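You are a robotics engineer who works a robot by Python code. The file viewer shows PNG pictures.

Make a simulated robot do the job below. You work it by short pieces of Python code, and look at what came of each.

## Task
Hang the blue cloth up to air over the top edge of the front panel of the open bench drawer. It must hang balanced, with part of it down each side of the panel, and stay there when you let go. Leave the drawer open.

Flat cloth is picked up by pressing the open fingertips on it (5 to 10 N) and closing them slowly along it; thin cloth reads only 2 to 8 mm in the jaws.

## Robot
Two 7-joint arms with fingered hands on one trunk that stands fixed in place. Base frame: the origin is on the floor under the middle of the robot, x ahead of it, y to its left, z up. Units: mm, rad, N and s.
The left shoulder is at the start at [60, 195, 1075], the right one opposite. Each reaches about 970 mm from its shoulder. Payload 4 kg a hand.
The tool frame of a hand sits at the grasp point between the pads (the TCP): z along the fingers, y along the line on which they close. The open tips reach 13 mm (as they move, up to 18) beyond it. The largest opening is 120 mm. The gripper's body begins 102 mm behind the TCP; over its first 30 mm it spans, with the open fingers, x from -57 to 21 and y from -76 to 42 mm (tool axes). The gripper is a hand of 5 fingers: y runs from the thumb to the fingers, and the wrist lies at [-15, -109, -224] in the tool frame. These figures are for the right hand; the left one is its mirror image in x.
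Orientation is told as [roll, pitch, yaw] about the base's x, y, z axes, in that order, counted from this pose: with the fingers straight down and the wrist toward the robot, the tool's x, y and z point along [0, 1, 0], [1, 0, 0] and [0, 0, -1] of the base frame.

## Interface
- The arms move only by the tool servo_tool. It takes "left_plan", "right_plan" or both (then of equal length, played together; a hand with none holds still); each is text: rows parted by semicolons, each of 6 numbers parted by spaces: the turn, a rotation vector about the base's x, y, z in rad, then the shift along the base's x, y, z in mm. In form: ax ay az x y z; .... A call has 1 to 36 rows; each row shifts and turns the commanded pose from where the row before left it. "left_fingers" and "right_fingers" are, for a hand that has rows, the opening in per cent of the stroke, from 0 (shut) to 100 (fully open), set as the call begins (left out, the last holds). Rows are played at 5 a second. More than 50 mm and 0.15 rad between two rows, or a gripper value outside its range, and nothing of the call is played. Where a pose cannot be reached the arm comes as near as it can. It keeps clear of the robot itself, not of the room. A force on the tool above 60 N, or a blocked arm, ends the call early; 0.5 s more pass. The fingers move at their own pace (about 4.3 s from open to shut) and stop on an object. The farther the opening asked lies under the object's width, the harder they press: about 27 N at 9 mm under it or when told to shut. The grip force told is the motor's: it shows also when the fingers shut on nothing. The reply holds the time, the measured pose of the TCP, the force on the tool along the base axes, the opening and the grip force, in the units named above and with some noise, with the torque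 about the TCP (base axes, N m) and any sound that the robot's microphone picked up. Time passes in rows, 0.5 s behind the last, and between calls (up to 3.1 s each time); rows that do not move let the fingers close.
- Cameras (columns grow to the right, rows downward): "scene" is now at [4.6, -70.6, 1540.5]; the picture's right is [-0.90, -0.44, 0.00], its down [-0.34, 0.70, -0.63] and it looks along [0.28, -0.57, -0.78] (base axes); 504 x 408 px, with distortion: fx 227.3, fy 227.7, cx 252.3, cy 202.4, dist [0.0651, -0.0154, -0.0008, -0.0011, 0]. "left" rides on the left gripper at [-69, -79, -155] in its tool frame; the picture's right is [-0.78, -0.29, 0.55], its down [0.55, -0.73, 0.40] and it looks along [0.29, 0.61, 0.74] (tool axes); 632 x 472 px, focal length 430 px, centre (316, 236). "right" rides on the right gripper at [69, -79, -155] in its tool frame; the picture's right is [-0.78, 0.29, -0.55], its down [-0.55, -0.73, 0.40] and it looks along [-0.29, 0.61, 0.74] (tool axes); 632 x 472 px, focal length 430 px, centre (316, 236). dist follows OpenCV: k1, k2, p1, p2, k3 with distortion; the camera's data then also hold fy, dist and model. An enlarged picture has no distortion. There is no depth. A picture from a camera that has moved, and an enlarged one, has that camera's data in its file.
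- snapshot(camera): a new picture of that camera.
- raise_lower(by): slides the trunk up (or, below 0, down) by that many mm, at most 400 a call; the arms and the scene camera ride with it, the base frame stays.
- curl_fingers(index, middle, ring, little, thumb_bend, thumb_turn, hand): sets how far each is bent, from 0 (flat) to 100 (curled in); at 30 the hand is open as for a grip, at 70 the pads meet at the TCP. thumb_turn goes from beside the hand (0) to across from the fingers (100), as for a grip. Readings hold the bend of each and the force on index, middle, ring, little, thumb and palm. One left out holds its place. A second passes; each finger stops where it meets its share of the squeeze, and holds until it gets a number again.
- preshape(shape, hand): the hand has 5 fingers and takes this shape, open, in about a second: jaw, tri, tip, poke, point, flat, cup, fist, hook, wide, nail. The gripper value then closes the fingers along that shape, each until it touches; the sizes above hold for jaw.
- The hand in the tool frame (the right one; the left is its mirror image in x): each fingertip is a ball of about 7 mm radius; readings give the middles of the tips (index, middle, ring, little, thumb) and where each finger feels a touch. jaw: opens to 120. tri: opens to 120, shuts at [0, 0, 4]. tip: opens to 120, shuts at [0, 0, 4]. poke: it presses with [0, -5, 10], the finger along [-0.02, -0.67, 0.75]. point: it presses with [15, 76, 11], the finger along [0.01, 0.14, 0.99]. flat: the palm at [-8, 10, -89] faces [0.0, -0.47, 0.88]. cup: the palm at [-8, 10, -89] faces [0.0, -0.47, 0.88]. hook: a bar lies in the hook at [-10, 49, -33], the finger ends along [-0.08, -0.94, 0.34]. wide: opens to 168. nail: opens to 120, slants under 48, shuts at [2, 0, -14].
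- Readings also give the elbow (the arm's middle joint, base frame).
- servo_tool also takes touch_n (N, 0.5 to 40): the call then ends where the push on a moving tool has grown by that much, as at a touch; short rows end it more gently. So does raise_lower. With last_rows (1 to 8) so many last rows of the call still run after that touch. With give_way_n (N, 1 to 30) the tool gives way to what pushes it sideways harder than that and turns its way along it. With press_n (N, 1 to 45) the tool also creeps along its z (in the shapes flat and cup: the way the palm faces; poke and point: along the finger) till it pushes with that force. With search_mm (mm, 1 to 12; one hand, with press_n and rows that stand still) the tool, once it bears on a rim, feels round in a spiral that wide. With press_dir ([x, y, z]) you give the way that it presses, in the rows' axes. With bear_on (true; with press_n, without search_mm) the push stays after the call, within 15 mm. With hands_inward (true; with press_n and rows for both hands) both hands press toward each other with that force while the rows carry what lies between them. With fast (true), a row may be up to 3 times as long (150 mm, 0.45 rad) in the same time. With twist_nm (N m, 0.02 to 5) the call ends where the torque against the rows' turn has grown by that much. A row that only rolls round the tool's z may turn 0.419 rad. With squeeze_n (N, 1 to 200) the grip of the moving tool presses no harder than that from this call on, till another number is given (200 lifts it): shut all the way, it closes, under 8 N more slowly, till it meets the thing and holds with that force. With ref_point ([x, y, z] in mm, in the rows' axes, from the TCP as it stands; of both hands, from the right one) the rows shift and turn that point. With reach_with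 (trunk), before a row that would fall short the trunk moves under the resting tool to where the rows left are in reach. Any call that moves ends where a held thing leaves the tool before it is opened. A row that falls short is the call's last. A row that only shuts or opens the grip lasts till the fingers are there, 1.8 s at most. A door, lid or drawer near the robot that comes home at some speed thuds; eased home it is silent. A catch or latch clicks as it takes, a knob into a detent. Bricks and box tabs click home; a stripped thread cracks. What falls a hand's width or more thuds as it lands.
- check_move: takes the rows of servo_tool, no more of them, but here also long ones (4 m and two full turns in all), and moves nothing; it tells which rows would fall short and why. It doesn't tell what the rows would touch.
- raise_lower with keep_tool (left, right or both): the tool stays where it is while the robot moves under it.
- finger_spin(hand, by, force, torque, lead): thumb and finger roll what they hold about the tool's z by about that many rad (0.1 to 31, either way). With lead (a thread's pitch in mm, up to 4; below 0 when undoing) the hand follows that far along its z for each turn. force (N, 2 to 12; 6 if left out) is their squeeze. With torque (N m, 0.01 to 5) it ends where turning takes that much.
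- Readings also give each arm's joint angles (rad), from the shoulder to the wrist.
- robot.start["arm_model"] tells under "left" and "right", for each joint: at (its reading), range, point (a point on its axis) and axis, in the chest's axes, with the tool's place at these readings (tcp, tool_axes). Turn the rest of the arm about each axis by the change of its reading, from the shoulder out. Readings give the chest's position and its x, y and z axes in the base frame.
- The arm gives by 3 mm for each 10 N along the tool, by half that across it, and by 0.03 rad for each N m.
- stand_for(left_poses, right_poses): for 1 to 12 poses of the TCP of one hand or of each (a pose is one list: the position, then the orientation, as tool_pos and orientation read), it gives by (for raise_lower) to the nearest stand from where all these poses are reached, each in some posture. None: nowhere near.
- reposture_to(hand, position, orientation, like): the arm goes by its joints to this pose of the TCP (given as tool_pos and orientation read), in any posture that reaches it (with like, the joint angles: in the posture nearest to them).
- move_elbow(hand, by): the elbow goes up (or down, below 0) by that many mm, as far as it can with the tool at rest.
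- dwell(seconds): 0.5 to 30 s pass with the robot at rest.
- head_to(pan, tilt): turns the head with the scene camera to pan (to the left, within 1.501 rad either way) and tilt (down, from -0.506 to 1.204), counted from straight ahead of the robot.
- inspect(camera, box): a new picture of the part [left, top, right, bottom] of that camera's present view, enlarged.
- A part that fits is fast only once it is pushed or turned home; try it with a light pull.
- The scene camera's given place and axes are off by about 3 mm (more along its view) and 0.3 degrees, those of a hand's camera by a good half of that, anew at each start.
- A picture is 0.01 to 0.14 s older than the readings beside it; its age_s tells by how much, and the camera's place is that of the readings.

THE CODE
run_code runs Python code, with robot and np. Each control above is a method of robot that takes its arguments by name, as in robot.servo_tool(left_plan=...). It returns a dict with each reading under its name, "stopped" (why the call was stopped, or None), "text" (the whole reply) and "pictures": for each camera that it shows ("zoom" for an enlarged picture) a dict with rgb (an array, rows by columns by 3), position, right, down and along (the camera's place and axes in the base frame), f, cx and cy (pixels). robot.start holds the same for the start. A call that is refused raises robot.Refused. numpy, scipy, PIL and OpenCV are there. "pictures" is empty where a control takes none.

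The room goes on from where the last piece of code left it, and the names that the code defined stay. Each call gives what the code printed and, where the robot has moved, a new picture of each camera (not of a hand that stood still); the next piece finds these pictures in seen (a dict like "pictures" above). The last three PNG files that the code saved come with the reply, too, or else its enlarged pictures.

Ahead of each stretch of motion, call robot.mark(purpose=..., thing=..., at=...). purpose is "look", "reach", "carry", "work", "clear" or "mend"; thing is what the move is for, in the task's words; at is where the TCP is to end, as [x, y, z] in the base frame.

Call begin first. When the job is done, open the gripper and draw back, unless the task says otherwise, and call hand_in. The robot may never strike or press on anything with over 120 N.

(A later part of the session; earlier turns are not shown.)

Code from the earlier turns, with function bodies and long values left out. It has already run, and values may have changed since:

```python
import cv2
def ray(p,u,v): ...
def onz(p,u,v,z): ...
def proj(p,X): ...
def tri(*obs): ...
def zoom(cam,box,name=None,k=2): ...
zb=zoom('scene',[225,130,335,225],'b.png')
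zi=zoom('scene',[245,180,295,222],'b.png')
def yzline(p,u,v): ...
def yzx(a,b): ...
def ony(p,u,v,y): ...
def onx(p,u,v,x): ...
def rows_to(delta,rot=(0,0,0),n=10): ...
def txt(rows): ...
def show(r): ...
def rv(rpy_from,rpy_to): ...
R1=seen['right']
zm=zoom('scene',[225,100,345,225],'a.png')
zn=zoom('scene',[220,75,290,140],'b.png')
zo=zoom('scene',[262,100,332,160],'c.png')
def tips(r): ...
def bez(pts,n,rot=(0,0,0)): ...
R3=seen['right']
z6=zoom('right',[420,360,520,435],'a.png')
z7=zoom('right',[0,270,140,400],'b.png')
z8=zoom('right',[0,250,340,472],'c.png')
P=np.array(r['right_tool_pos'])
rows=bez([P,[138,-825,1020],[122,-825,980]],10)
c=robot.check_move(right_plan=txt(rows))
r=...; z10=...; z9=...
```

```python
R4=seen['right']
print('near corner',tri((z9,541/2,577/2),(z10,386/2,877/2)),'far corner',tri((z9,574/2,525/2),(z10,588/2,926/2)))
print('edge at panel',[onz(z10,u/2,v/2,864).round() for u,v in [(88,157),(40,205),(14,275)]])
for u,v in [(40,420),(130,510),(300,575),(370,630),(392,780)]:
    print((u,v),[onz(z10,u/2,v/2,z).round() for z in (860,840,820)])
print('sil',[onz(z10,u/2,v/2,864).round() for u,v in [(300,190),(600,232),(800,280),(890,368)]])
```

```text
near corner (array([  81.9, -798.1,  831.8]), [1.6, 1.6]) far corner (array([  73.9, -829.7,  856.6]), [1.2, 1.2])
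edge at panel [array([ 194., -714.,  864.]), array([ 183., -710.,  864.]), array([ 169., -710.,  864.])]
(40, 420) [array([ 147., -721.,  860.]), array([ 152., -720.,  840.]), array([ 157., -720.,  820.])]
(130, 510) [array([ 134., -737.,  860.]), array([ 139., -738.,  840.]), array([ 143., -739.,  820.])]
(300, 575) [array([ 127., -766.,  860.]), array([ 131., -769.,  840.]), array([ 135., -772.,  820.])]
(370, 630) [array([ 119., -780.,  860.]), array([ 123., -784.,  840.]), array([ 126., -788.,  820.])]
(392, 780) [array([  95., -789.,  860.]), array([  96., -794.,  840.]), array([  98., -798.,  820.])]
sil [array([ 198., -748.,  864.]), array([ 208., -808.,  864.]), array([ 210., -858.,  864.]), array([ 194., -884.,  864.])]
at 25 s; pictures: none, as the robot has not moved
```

```python
P=np.array(r['right_tool_pos'])
rows=bez([P,[118,-825,945],[80,-825,920],[82,-825,860]],12)
c=robot.check_move(right_plan=txt(rows)); print(c['text'])
if 'every row' in c['text']:
    robot.mark(purpose='carry',thing='blue cloth',at=[82,-825,860])
    r=robot.servo_tool(right_plan=txt(rows)); show(r)
    z11=zoom('scene',[240,100,370,230],'a.png')
    z12=zoom('right',[0,60,460,472],'b.png')
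```

```text
every row is in reach
right fingertips at the last pose, as now bent (base frame): [[94.0, -825.0, 851.0], [85.0, -838.0, 853.0], [74.0, -852.0, 858.0], [72.0, -866.0, 874.0], [78.0, -821.0, 855.0]]
stopped None
clock 27.7
right_tool_pos [80.2, -824.6, 857.1]
right_orientation [-0.041, -0.006, -0.34]
right_wrist_force [0.8, -0.3, 0.2]
right_ft_torque [0.05, 0.0, -0.02]
right_grip_width 1.3
right_finger_force 27.1
right_finger forces [0.1, 0.0, 0.1, 0.0, 0.1, 0.0]
right_fingertips [[3.9, 12.1, 6.2], [-10.9, 7.3, 4.8], [-27.2, 1.8, -0.4], [-41.9, 4.4, -15.0], [3.3, -5.3, 2.6]]
right_elbow [83.2, -499.6, 1255.6]
right_joint angles [1.412, 0.585, -0.391, 1.169, 1.035, 1.091, -1.829]
chest position [-0.2, -3.5, 1073.7]
at 28 s; pictures: scene, right, a.png, b.png
```

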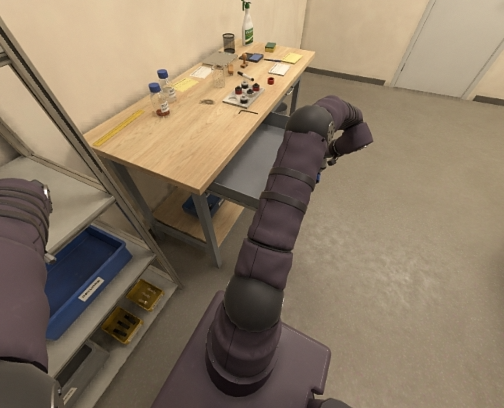

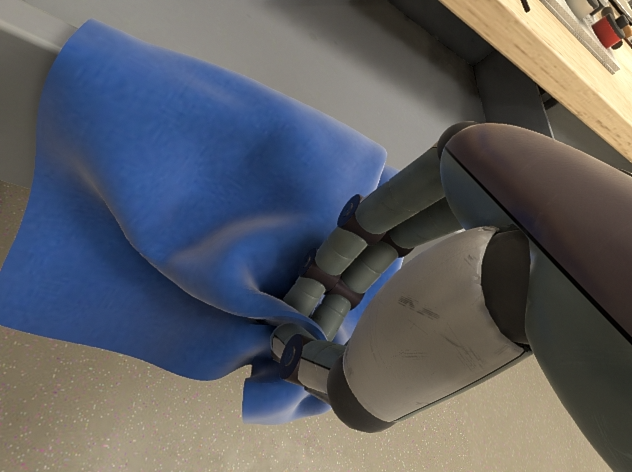

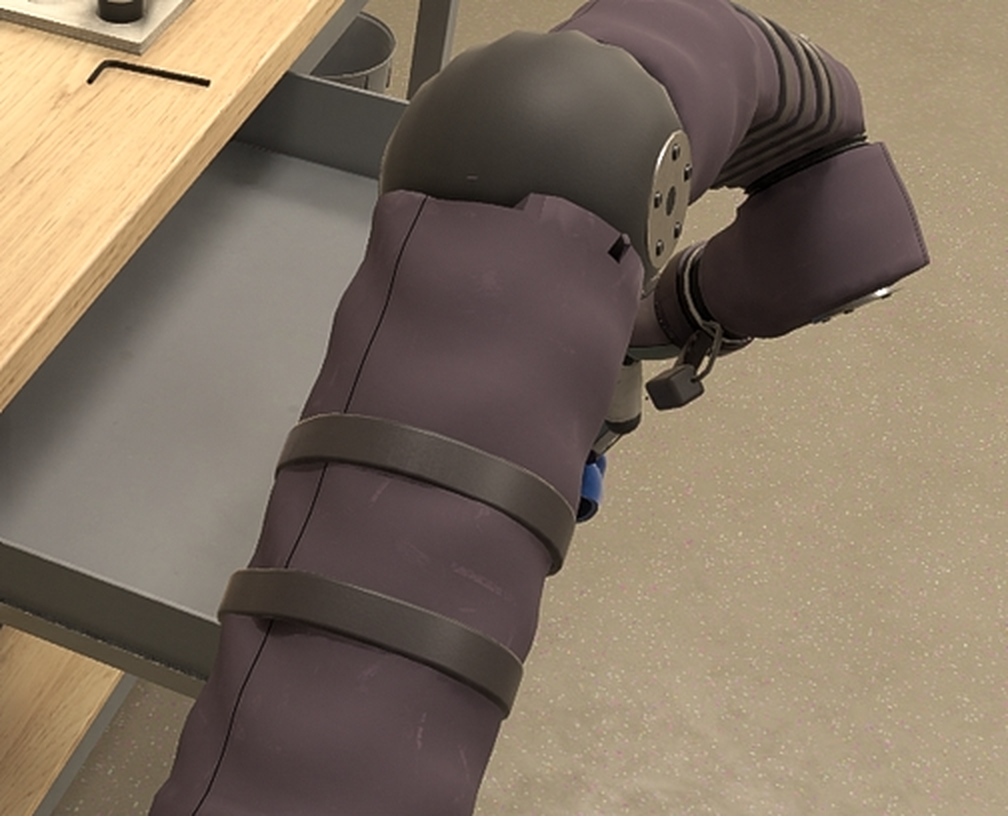

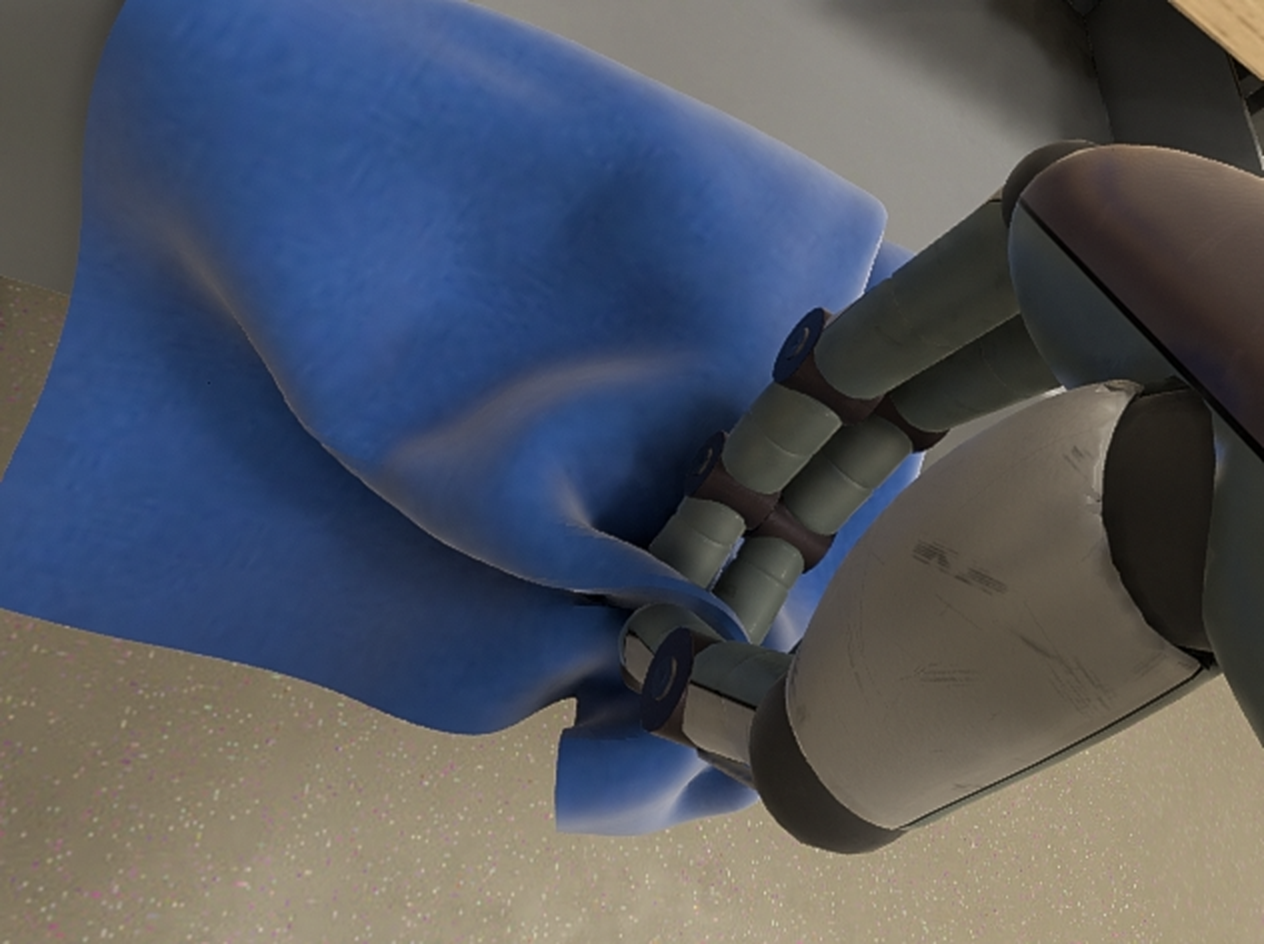

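```python
R5=seen['right']
print('panel edge R5',[onz(R5,u,v,858).round() for u,v in [(0,23),(55,47),(38,0),(80,22)]])
print('cloth top',[onx(R5,u,v,188).round() for u,v in [(90,20),(150,43),(220,68),(300,103),(383,147),(392,168)]])
print('far', onz(R5,403,260,862).round())
print('side edge',[onx(R5,u,v,x).round() for u,v,x in [(58,55,172),(38,110,165),(33,180,160),(0,270,152),(-12,322,145)]])
print('front edge',[[onx(R5,u,v,x).round() for x in (100,120,140)] for u,v in [(0,325),(110,350),(205,380)]])
z13=zoom('right',[320,120,480,330],'a.png')
```

```text
panel edge R5 [array([ 175., -688.,  858.]), array([ 175., -706.,  858.]), array([ 195., -694.,  858.]), array([ 194., -710.,  858.])]
cloth top [array([ 188., -713.,  867.]), array([ 188., -736.,  871.]), array([ 188., -765.,  876.]), array([ 188., -805.,  880.]), array([ 188., -860.,  880.]), array([ 188., -877.,  870.])]
far [ 134. -888.  862.]
side edge [array([ 172., -708.,  858.]), array([ 165., -706.,  829.]), array([ 160., -710.,  778.]), array([ 152., -704.,  653.]), array([ 145., -702.,  524.])]
front edge [[array([ 100., -717.,  715.]), array([ 120., -714.,  628.]), array([ 140., -712.,  541.])], [array([ 100., -780.,  693.]), array([ 120., -797.,  599.]), array([ 140., -813.,  505.])], [array([ 100., -875.,  628.]), array([ 120., -919.,  515.]), array([ 140., -964.,  402.])]]
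at 28 s; pictures: a.png
```

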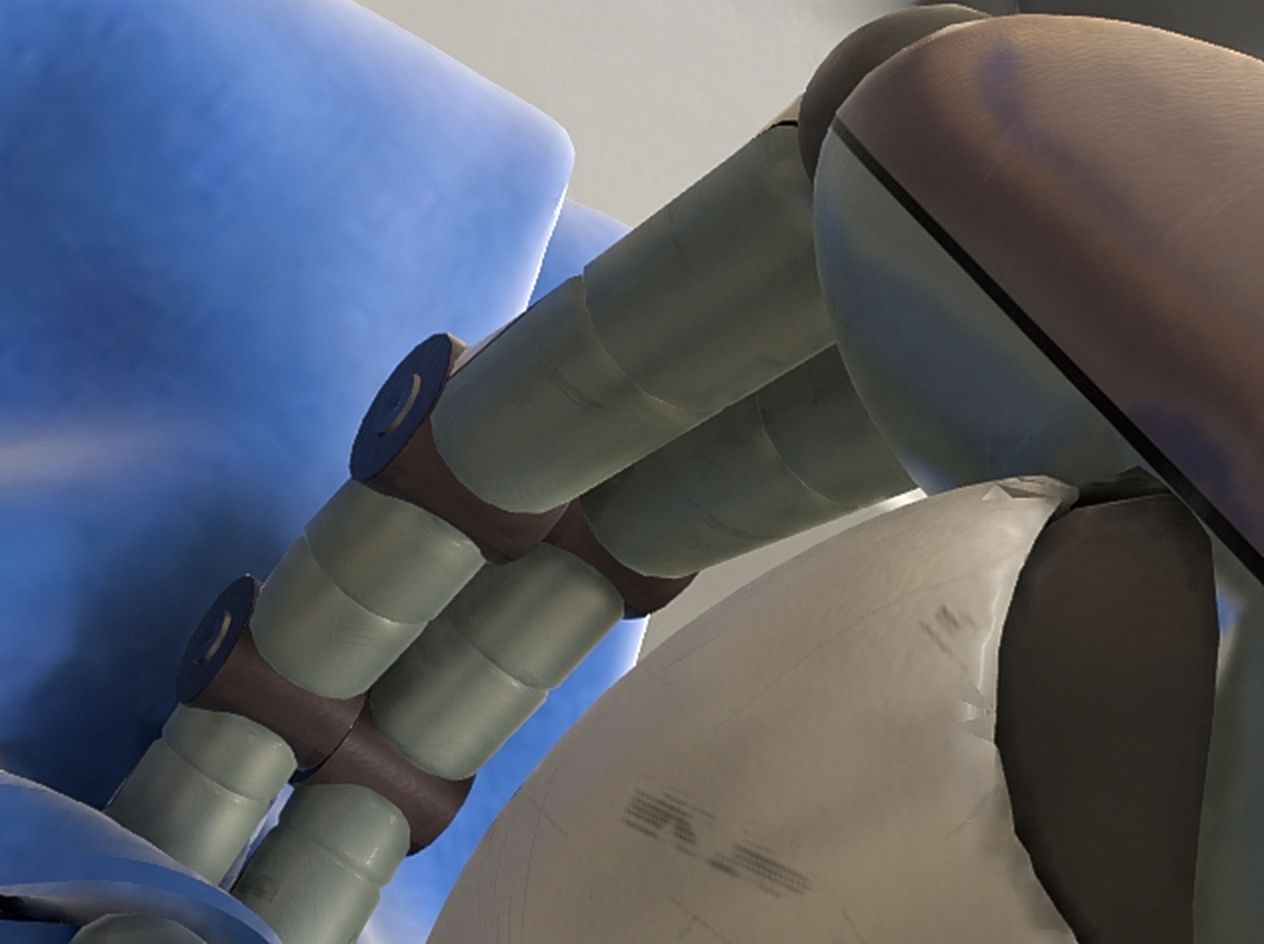

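```python
robot.mark(purpose='clear',thing='blue cloth',at=[70,-825,860])
r=robot.servo_tool(right_plan=txt([[0]*6]*5+[[0,0,0,-2,0,0],[0,0,0,-4,0,1],[0,0,0,-4,0,1]]),right_fingers=45); show(r); print([l for l in r['text'].split('\n') if 'sound' in l or 'thud' in l])
```

```text
stopped None
clock 31.2
right_tool_pos [69.9, -824.9, 859.3]
right_orientation [-0.041, -0.006, -0.34]
right_wrist_force [-0.3, -0.6, 0.2]
right_ft_torque [0.01, 0.02, -0.01]
right_grip_width 54.4
right_finger_force 0.1
right_finger forces [0.0, 0.1, 0.0, 0.0, 0.0, 0.0]
right_fingertips [[5.6, 34.2, 5.3], [-11.1, 33.9, 5.7], [-27.9, 35.3, 0.0], [-42.3, 36.8, -15.3], [0.1, -35.2, 3.1]]
right_elbow [77.6, -498.1, 1252.4]
right_joint angles [1.433, 0.588, -0.391, 1.159, 1.037, 1.108, -1.838]
chest position [-0.3, -3.4, 1073.7]
[]
at 31 s; pictures: scene, right
```

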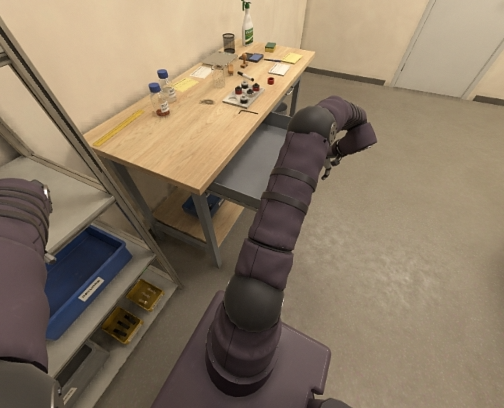

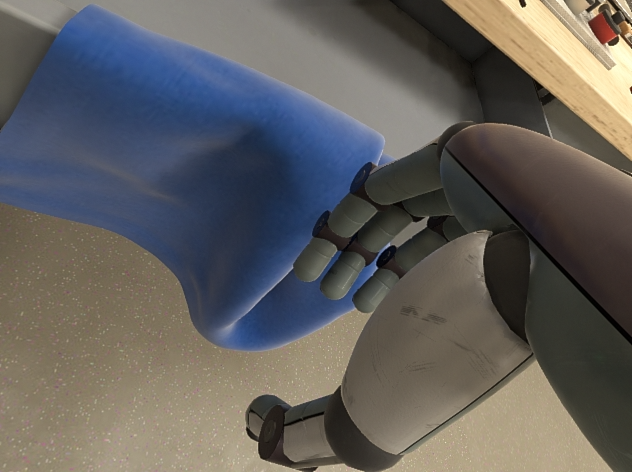

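```python
R6=seen['right']
P=np.array(r['right_tool_pos'])
rows=bez([P,[-130,-760,990]],11)
c=robot.check_move(right_plan=txt(rows)); print(c['text'])
if 'every row' in c['text']:
    robot.mark(purpose='clear',thing='blue cloth',at=[-130,-760,990])
    r=robot.servo_tool(right_plan=txt(rows),right_fingers=100); show(r)
    z14=zoom('scene',[235,115,345,225],'a.png')
```

```text
every row is in reach
right fingertips at the last pose, as now bent (base frame): [[-95.0, -766.0, 985.0], [-100.0, -782.0, 985.0], [-105.0, -798.0, 991.0], [-108.0, -812.0, 1007.0], [-162.0, -749.0, 986.0]]
stopped None
clock 34.1
right_tool_pos [-128.7, -758.7, 990.0]
right_orientation [-0.041, -0.006, -0.34]
right_wrist_force [-0.4, -0.3, 0.2]
right_ft_torque [0.0, -0.03, -0.01]
right_grip_width 119.6
right_finger_force 0.1
right_finger forces [0.0, 0.0, 0.0, 0.1, 0.0, 0.0]
right_fingertips [[6.3, 67.5, 5.4], [-10.9, 66.9, 5.4], [-27.1, 67.5, -0.3], [-43.0, 69.4, -17.4], [-0.3, -66.1, 0.9]]
right_elbow [1.3, -466.0, 1291.5]
right_joint angles [1.808, 0.475, -0.442, 1.052, 1.035, 1.548, -1.948]
chest position [0.7, -4.3, 1074.4]
at 34 s; pictures: scene, right, a.png
```

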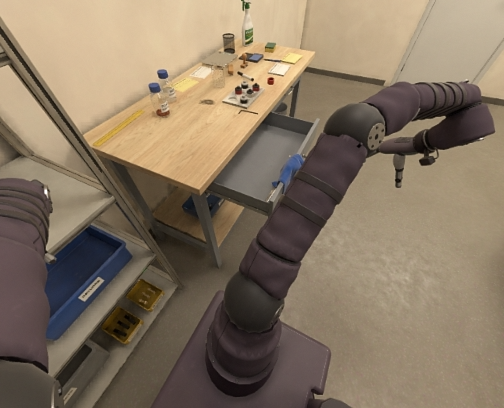

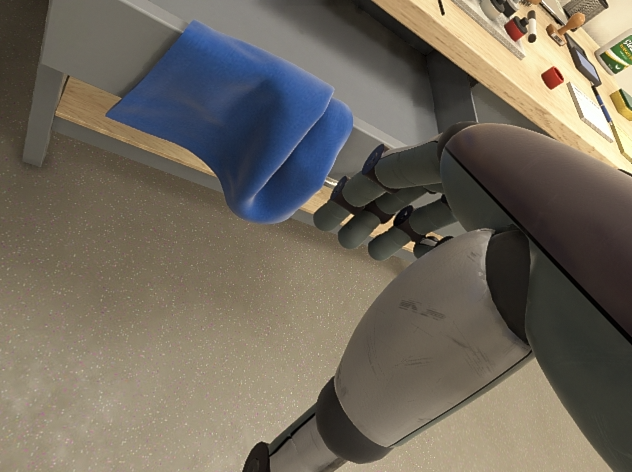

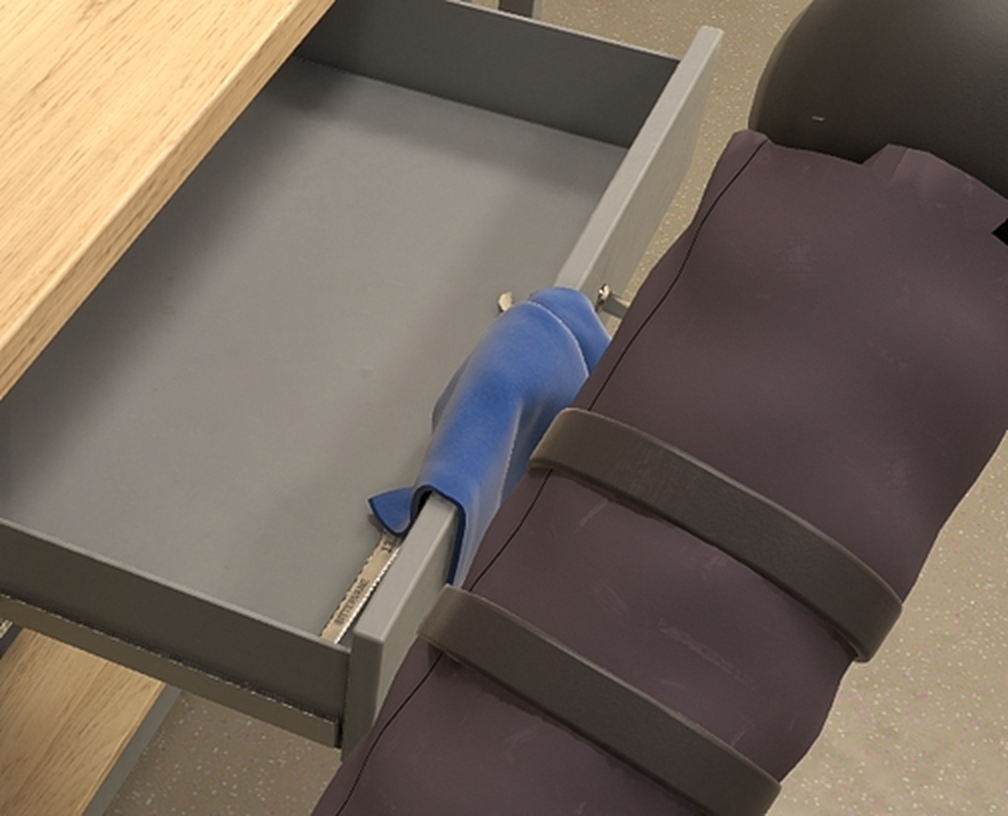

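```python
z15=zoom('right',[80,0,390,232])
robot.dwell(seconds=3)
z16=zoom('right',[80,0,390,232],'a.png')
z17=zoom('scene',[262,145,318,195],'b.png')
def mask(p):
    a=p['rgb'].astype(int); return (a[...,2]-a[...,0])>20
for p in (z15,z16):
    m=mask(p); yy,xx=np.nonzero(m); print(m.sum(),xx.mean().round(2),yy.mean().round(2))
R7=seen['right']
print('near corner',[onx(R7,106,115,x).round() for x in (150,160,170)],'mid hem',[onx(R7,195,155,x).round() for x in (150,160,170)])
print('panel corner',tri((z14,384/2,640/2),(zm,432/2,661/2))[1],onz(z14,384/2,640/2,857).round(),onz(z14,723/2,32/2,857).round())
print('inner corner',onz(z14,369/2,499/2,765).round(),'wrench',onz(z14,330/2,640/2,755).round(),onz(z14,503/2,300/2,755).round(),onz(zm,535/2,362/2,755).round())
```

```text
110909 331.44 241.72
111404 331.15 240.78
near corner [array([ 150., -674.,  732.]), array([ 160., -674.,  719.]), array([ 170., -675.,  707.])] mid hem [array([ 150., -776.,  724.]), array([ 160., -779.,  711.]), array([ 170., -783.,  699.])]
panel corner [0.1, 0.1] [ 177. -611.  857.] [  177. -1251.   857.]
inner corner [ 253. -786.  765.] wrench [ 231. -677.  755.] [  247. -1018.   755.] [  249. -1015.   755.]
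at 37 s; pictures: scene, a.png, b.png
```

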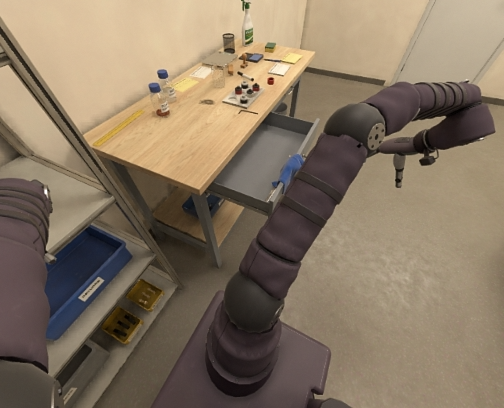

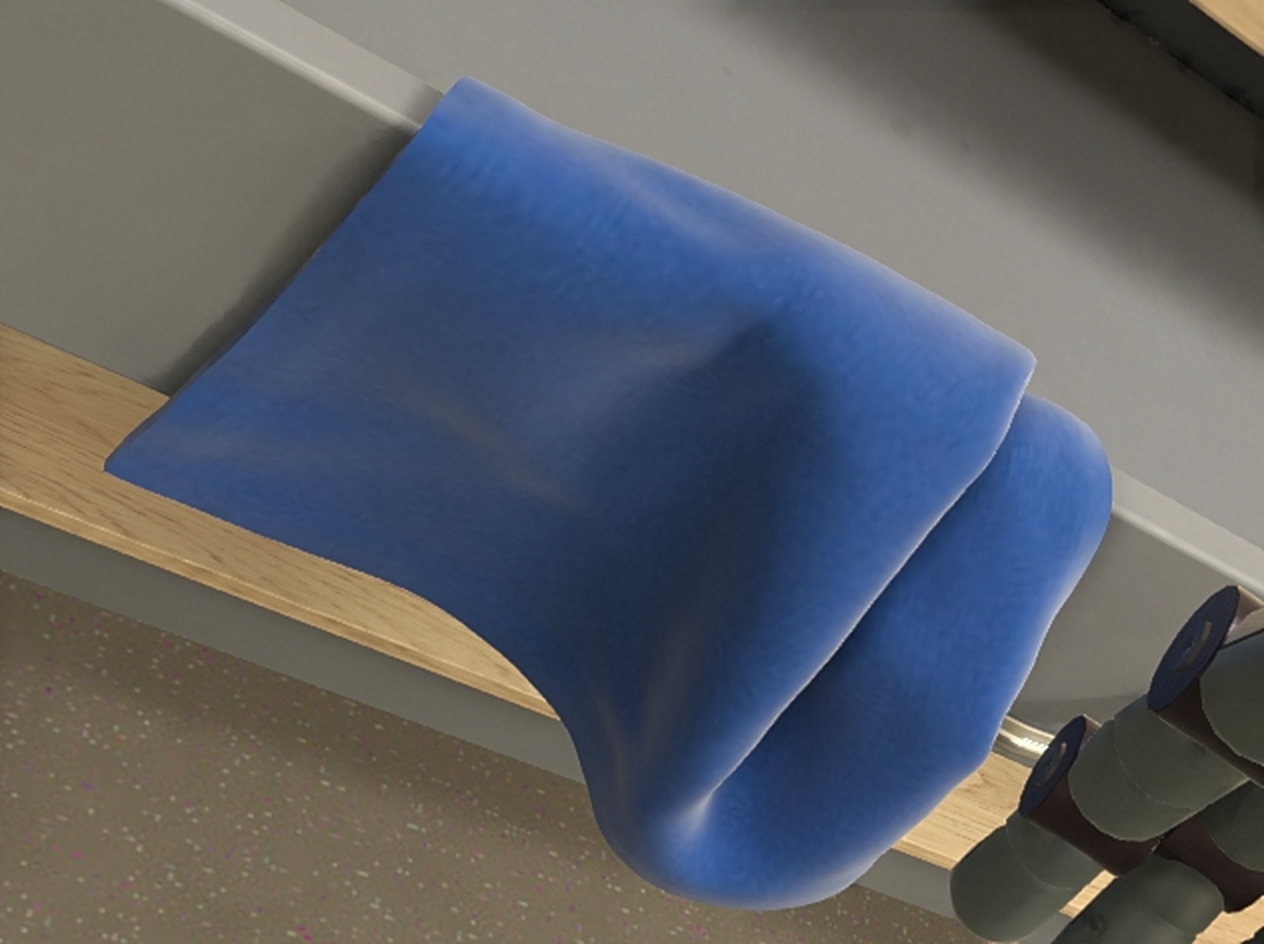

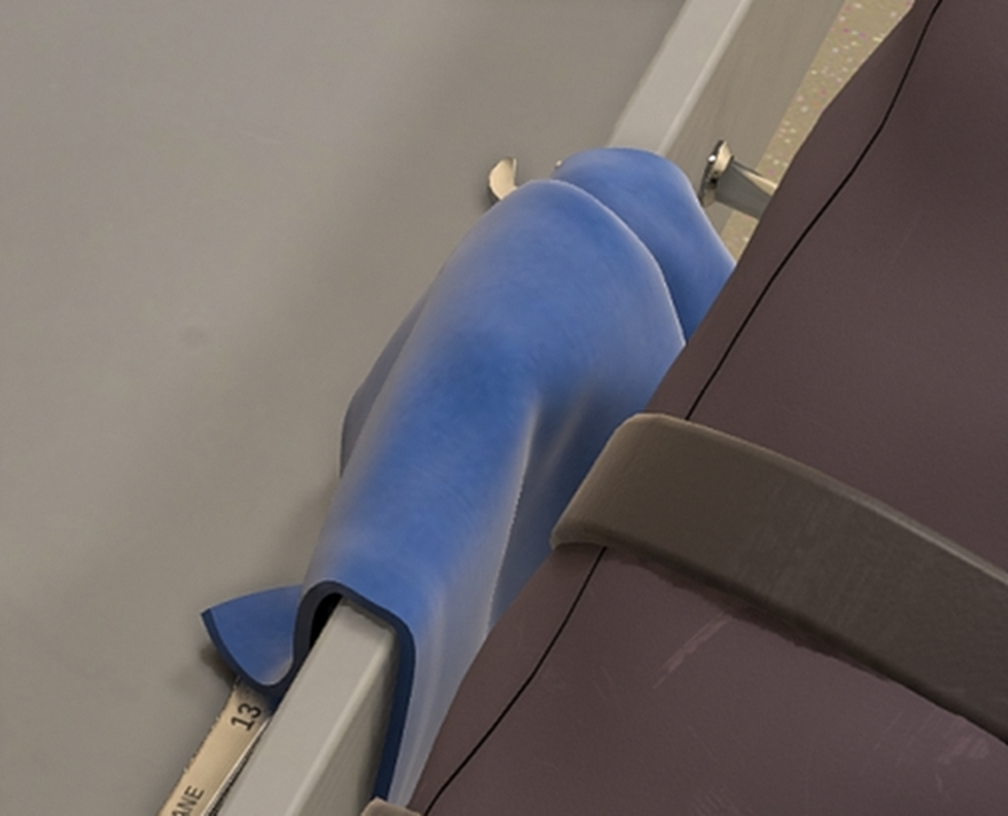

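```python
robot.dwell(seconds=6)
z18=zoom('right',[80,0,390,232],'a.png')
for p in (z15,z16,z18):
    m=cv2.morphologyEx(mask(p).astype(np.uint8),cv2.MORPH_OPEN,np.ones((3,3)))>0; yy,xx=np.nonzero(m)
    print(m.sum(),xx.mean().round(2),yy.mean().round(2),'left',xx.min(),'bottom',yy.max(),'top',yy.min(),'hem',[np.nonzero(m[:,c])[0].max() for c in (80,140,200,260,440)])
```

```text
110874 331.44 241.68 left 54 bottom 454 top 40 hem [np.int64(247), np.int64(271), np.int64(293), np.int64(334), np.int64(426)]
111352 331.15 240.73 left 54 bottom 453 top 39 hem [np.int64(246), np.int64(270), np.int64(292), np.int64(333), np.int64(425)]
110951 331.17 240.36 left 54 bottom 452 top 39 hem [np.int64(246), np.int64(270), np.int64(292), np.int64(333), np.int64(424)]
at 43 s; pictures: scene, a.png
```

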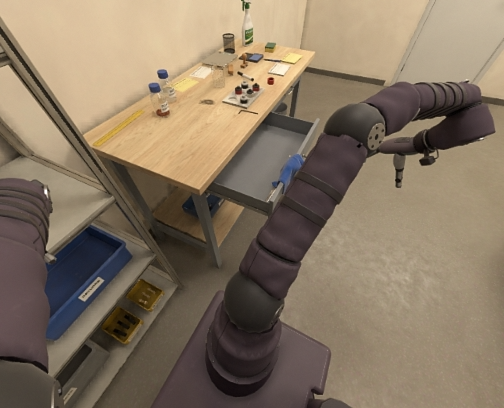

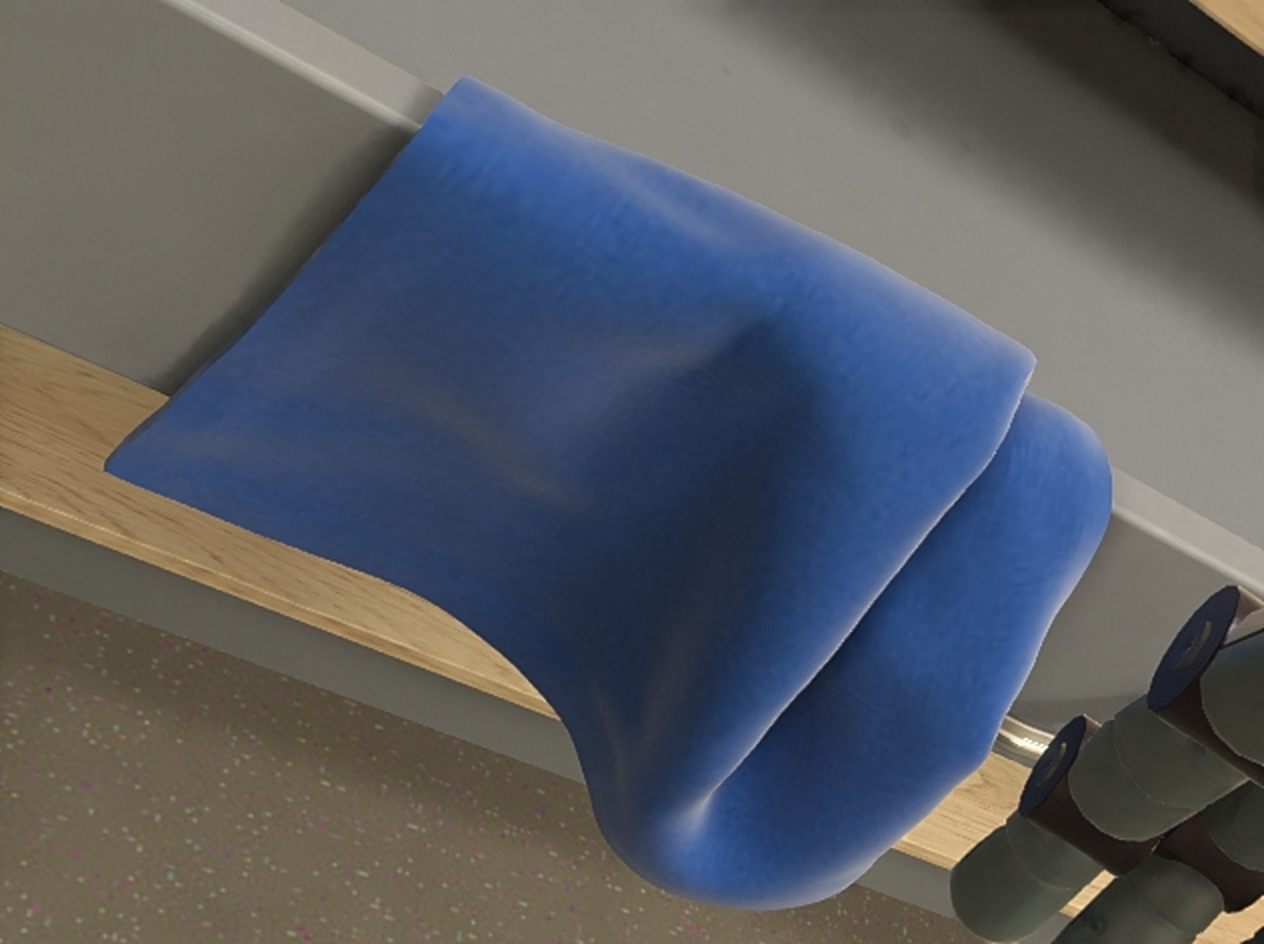

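Request:
hand_in()

```text
Handed in.
```

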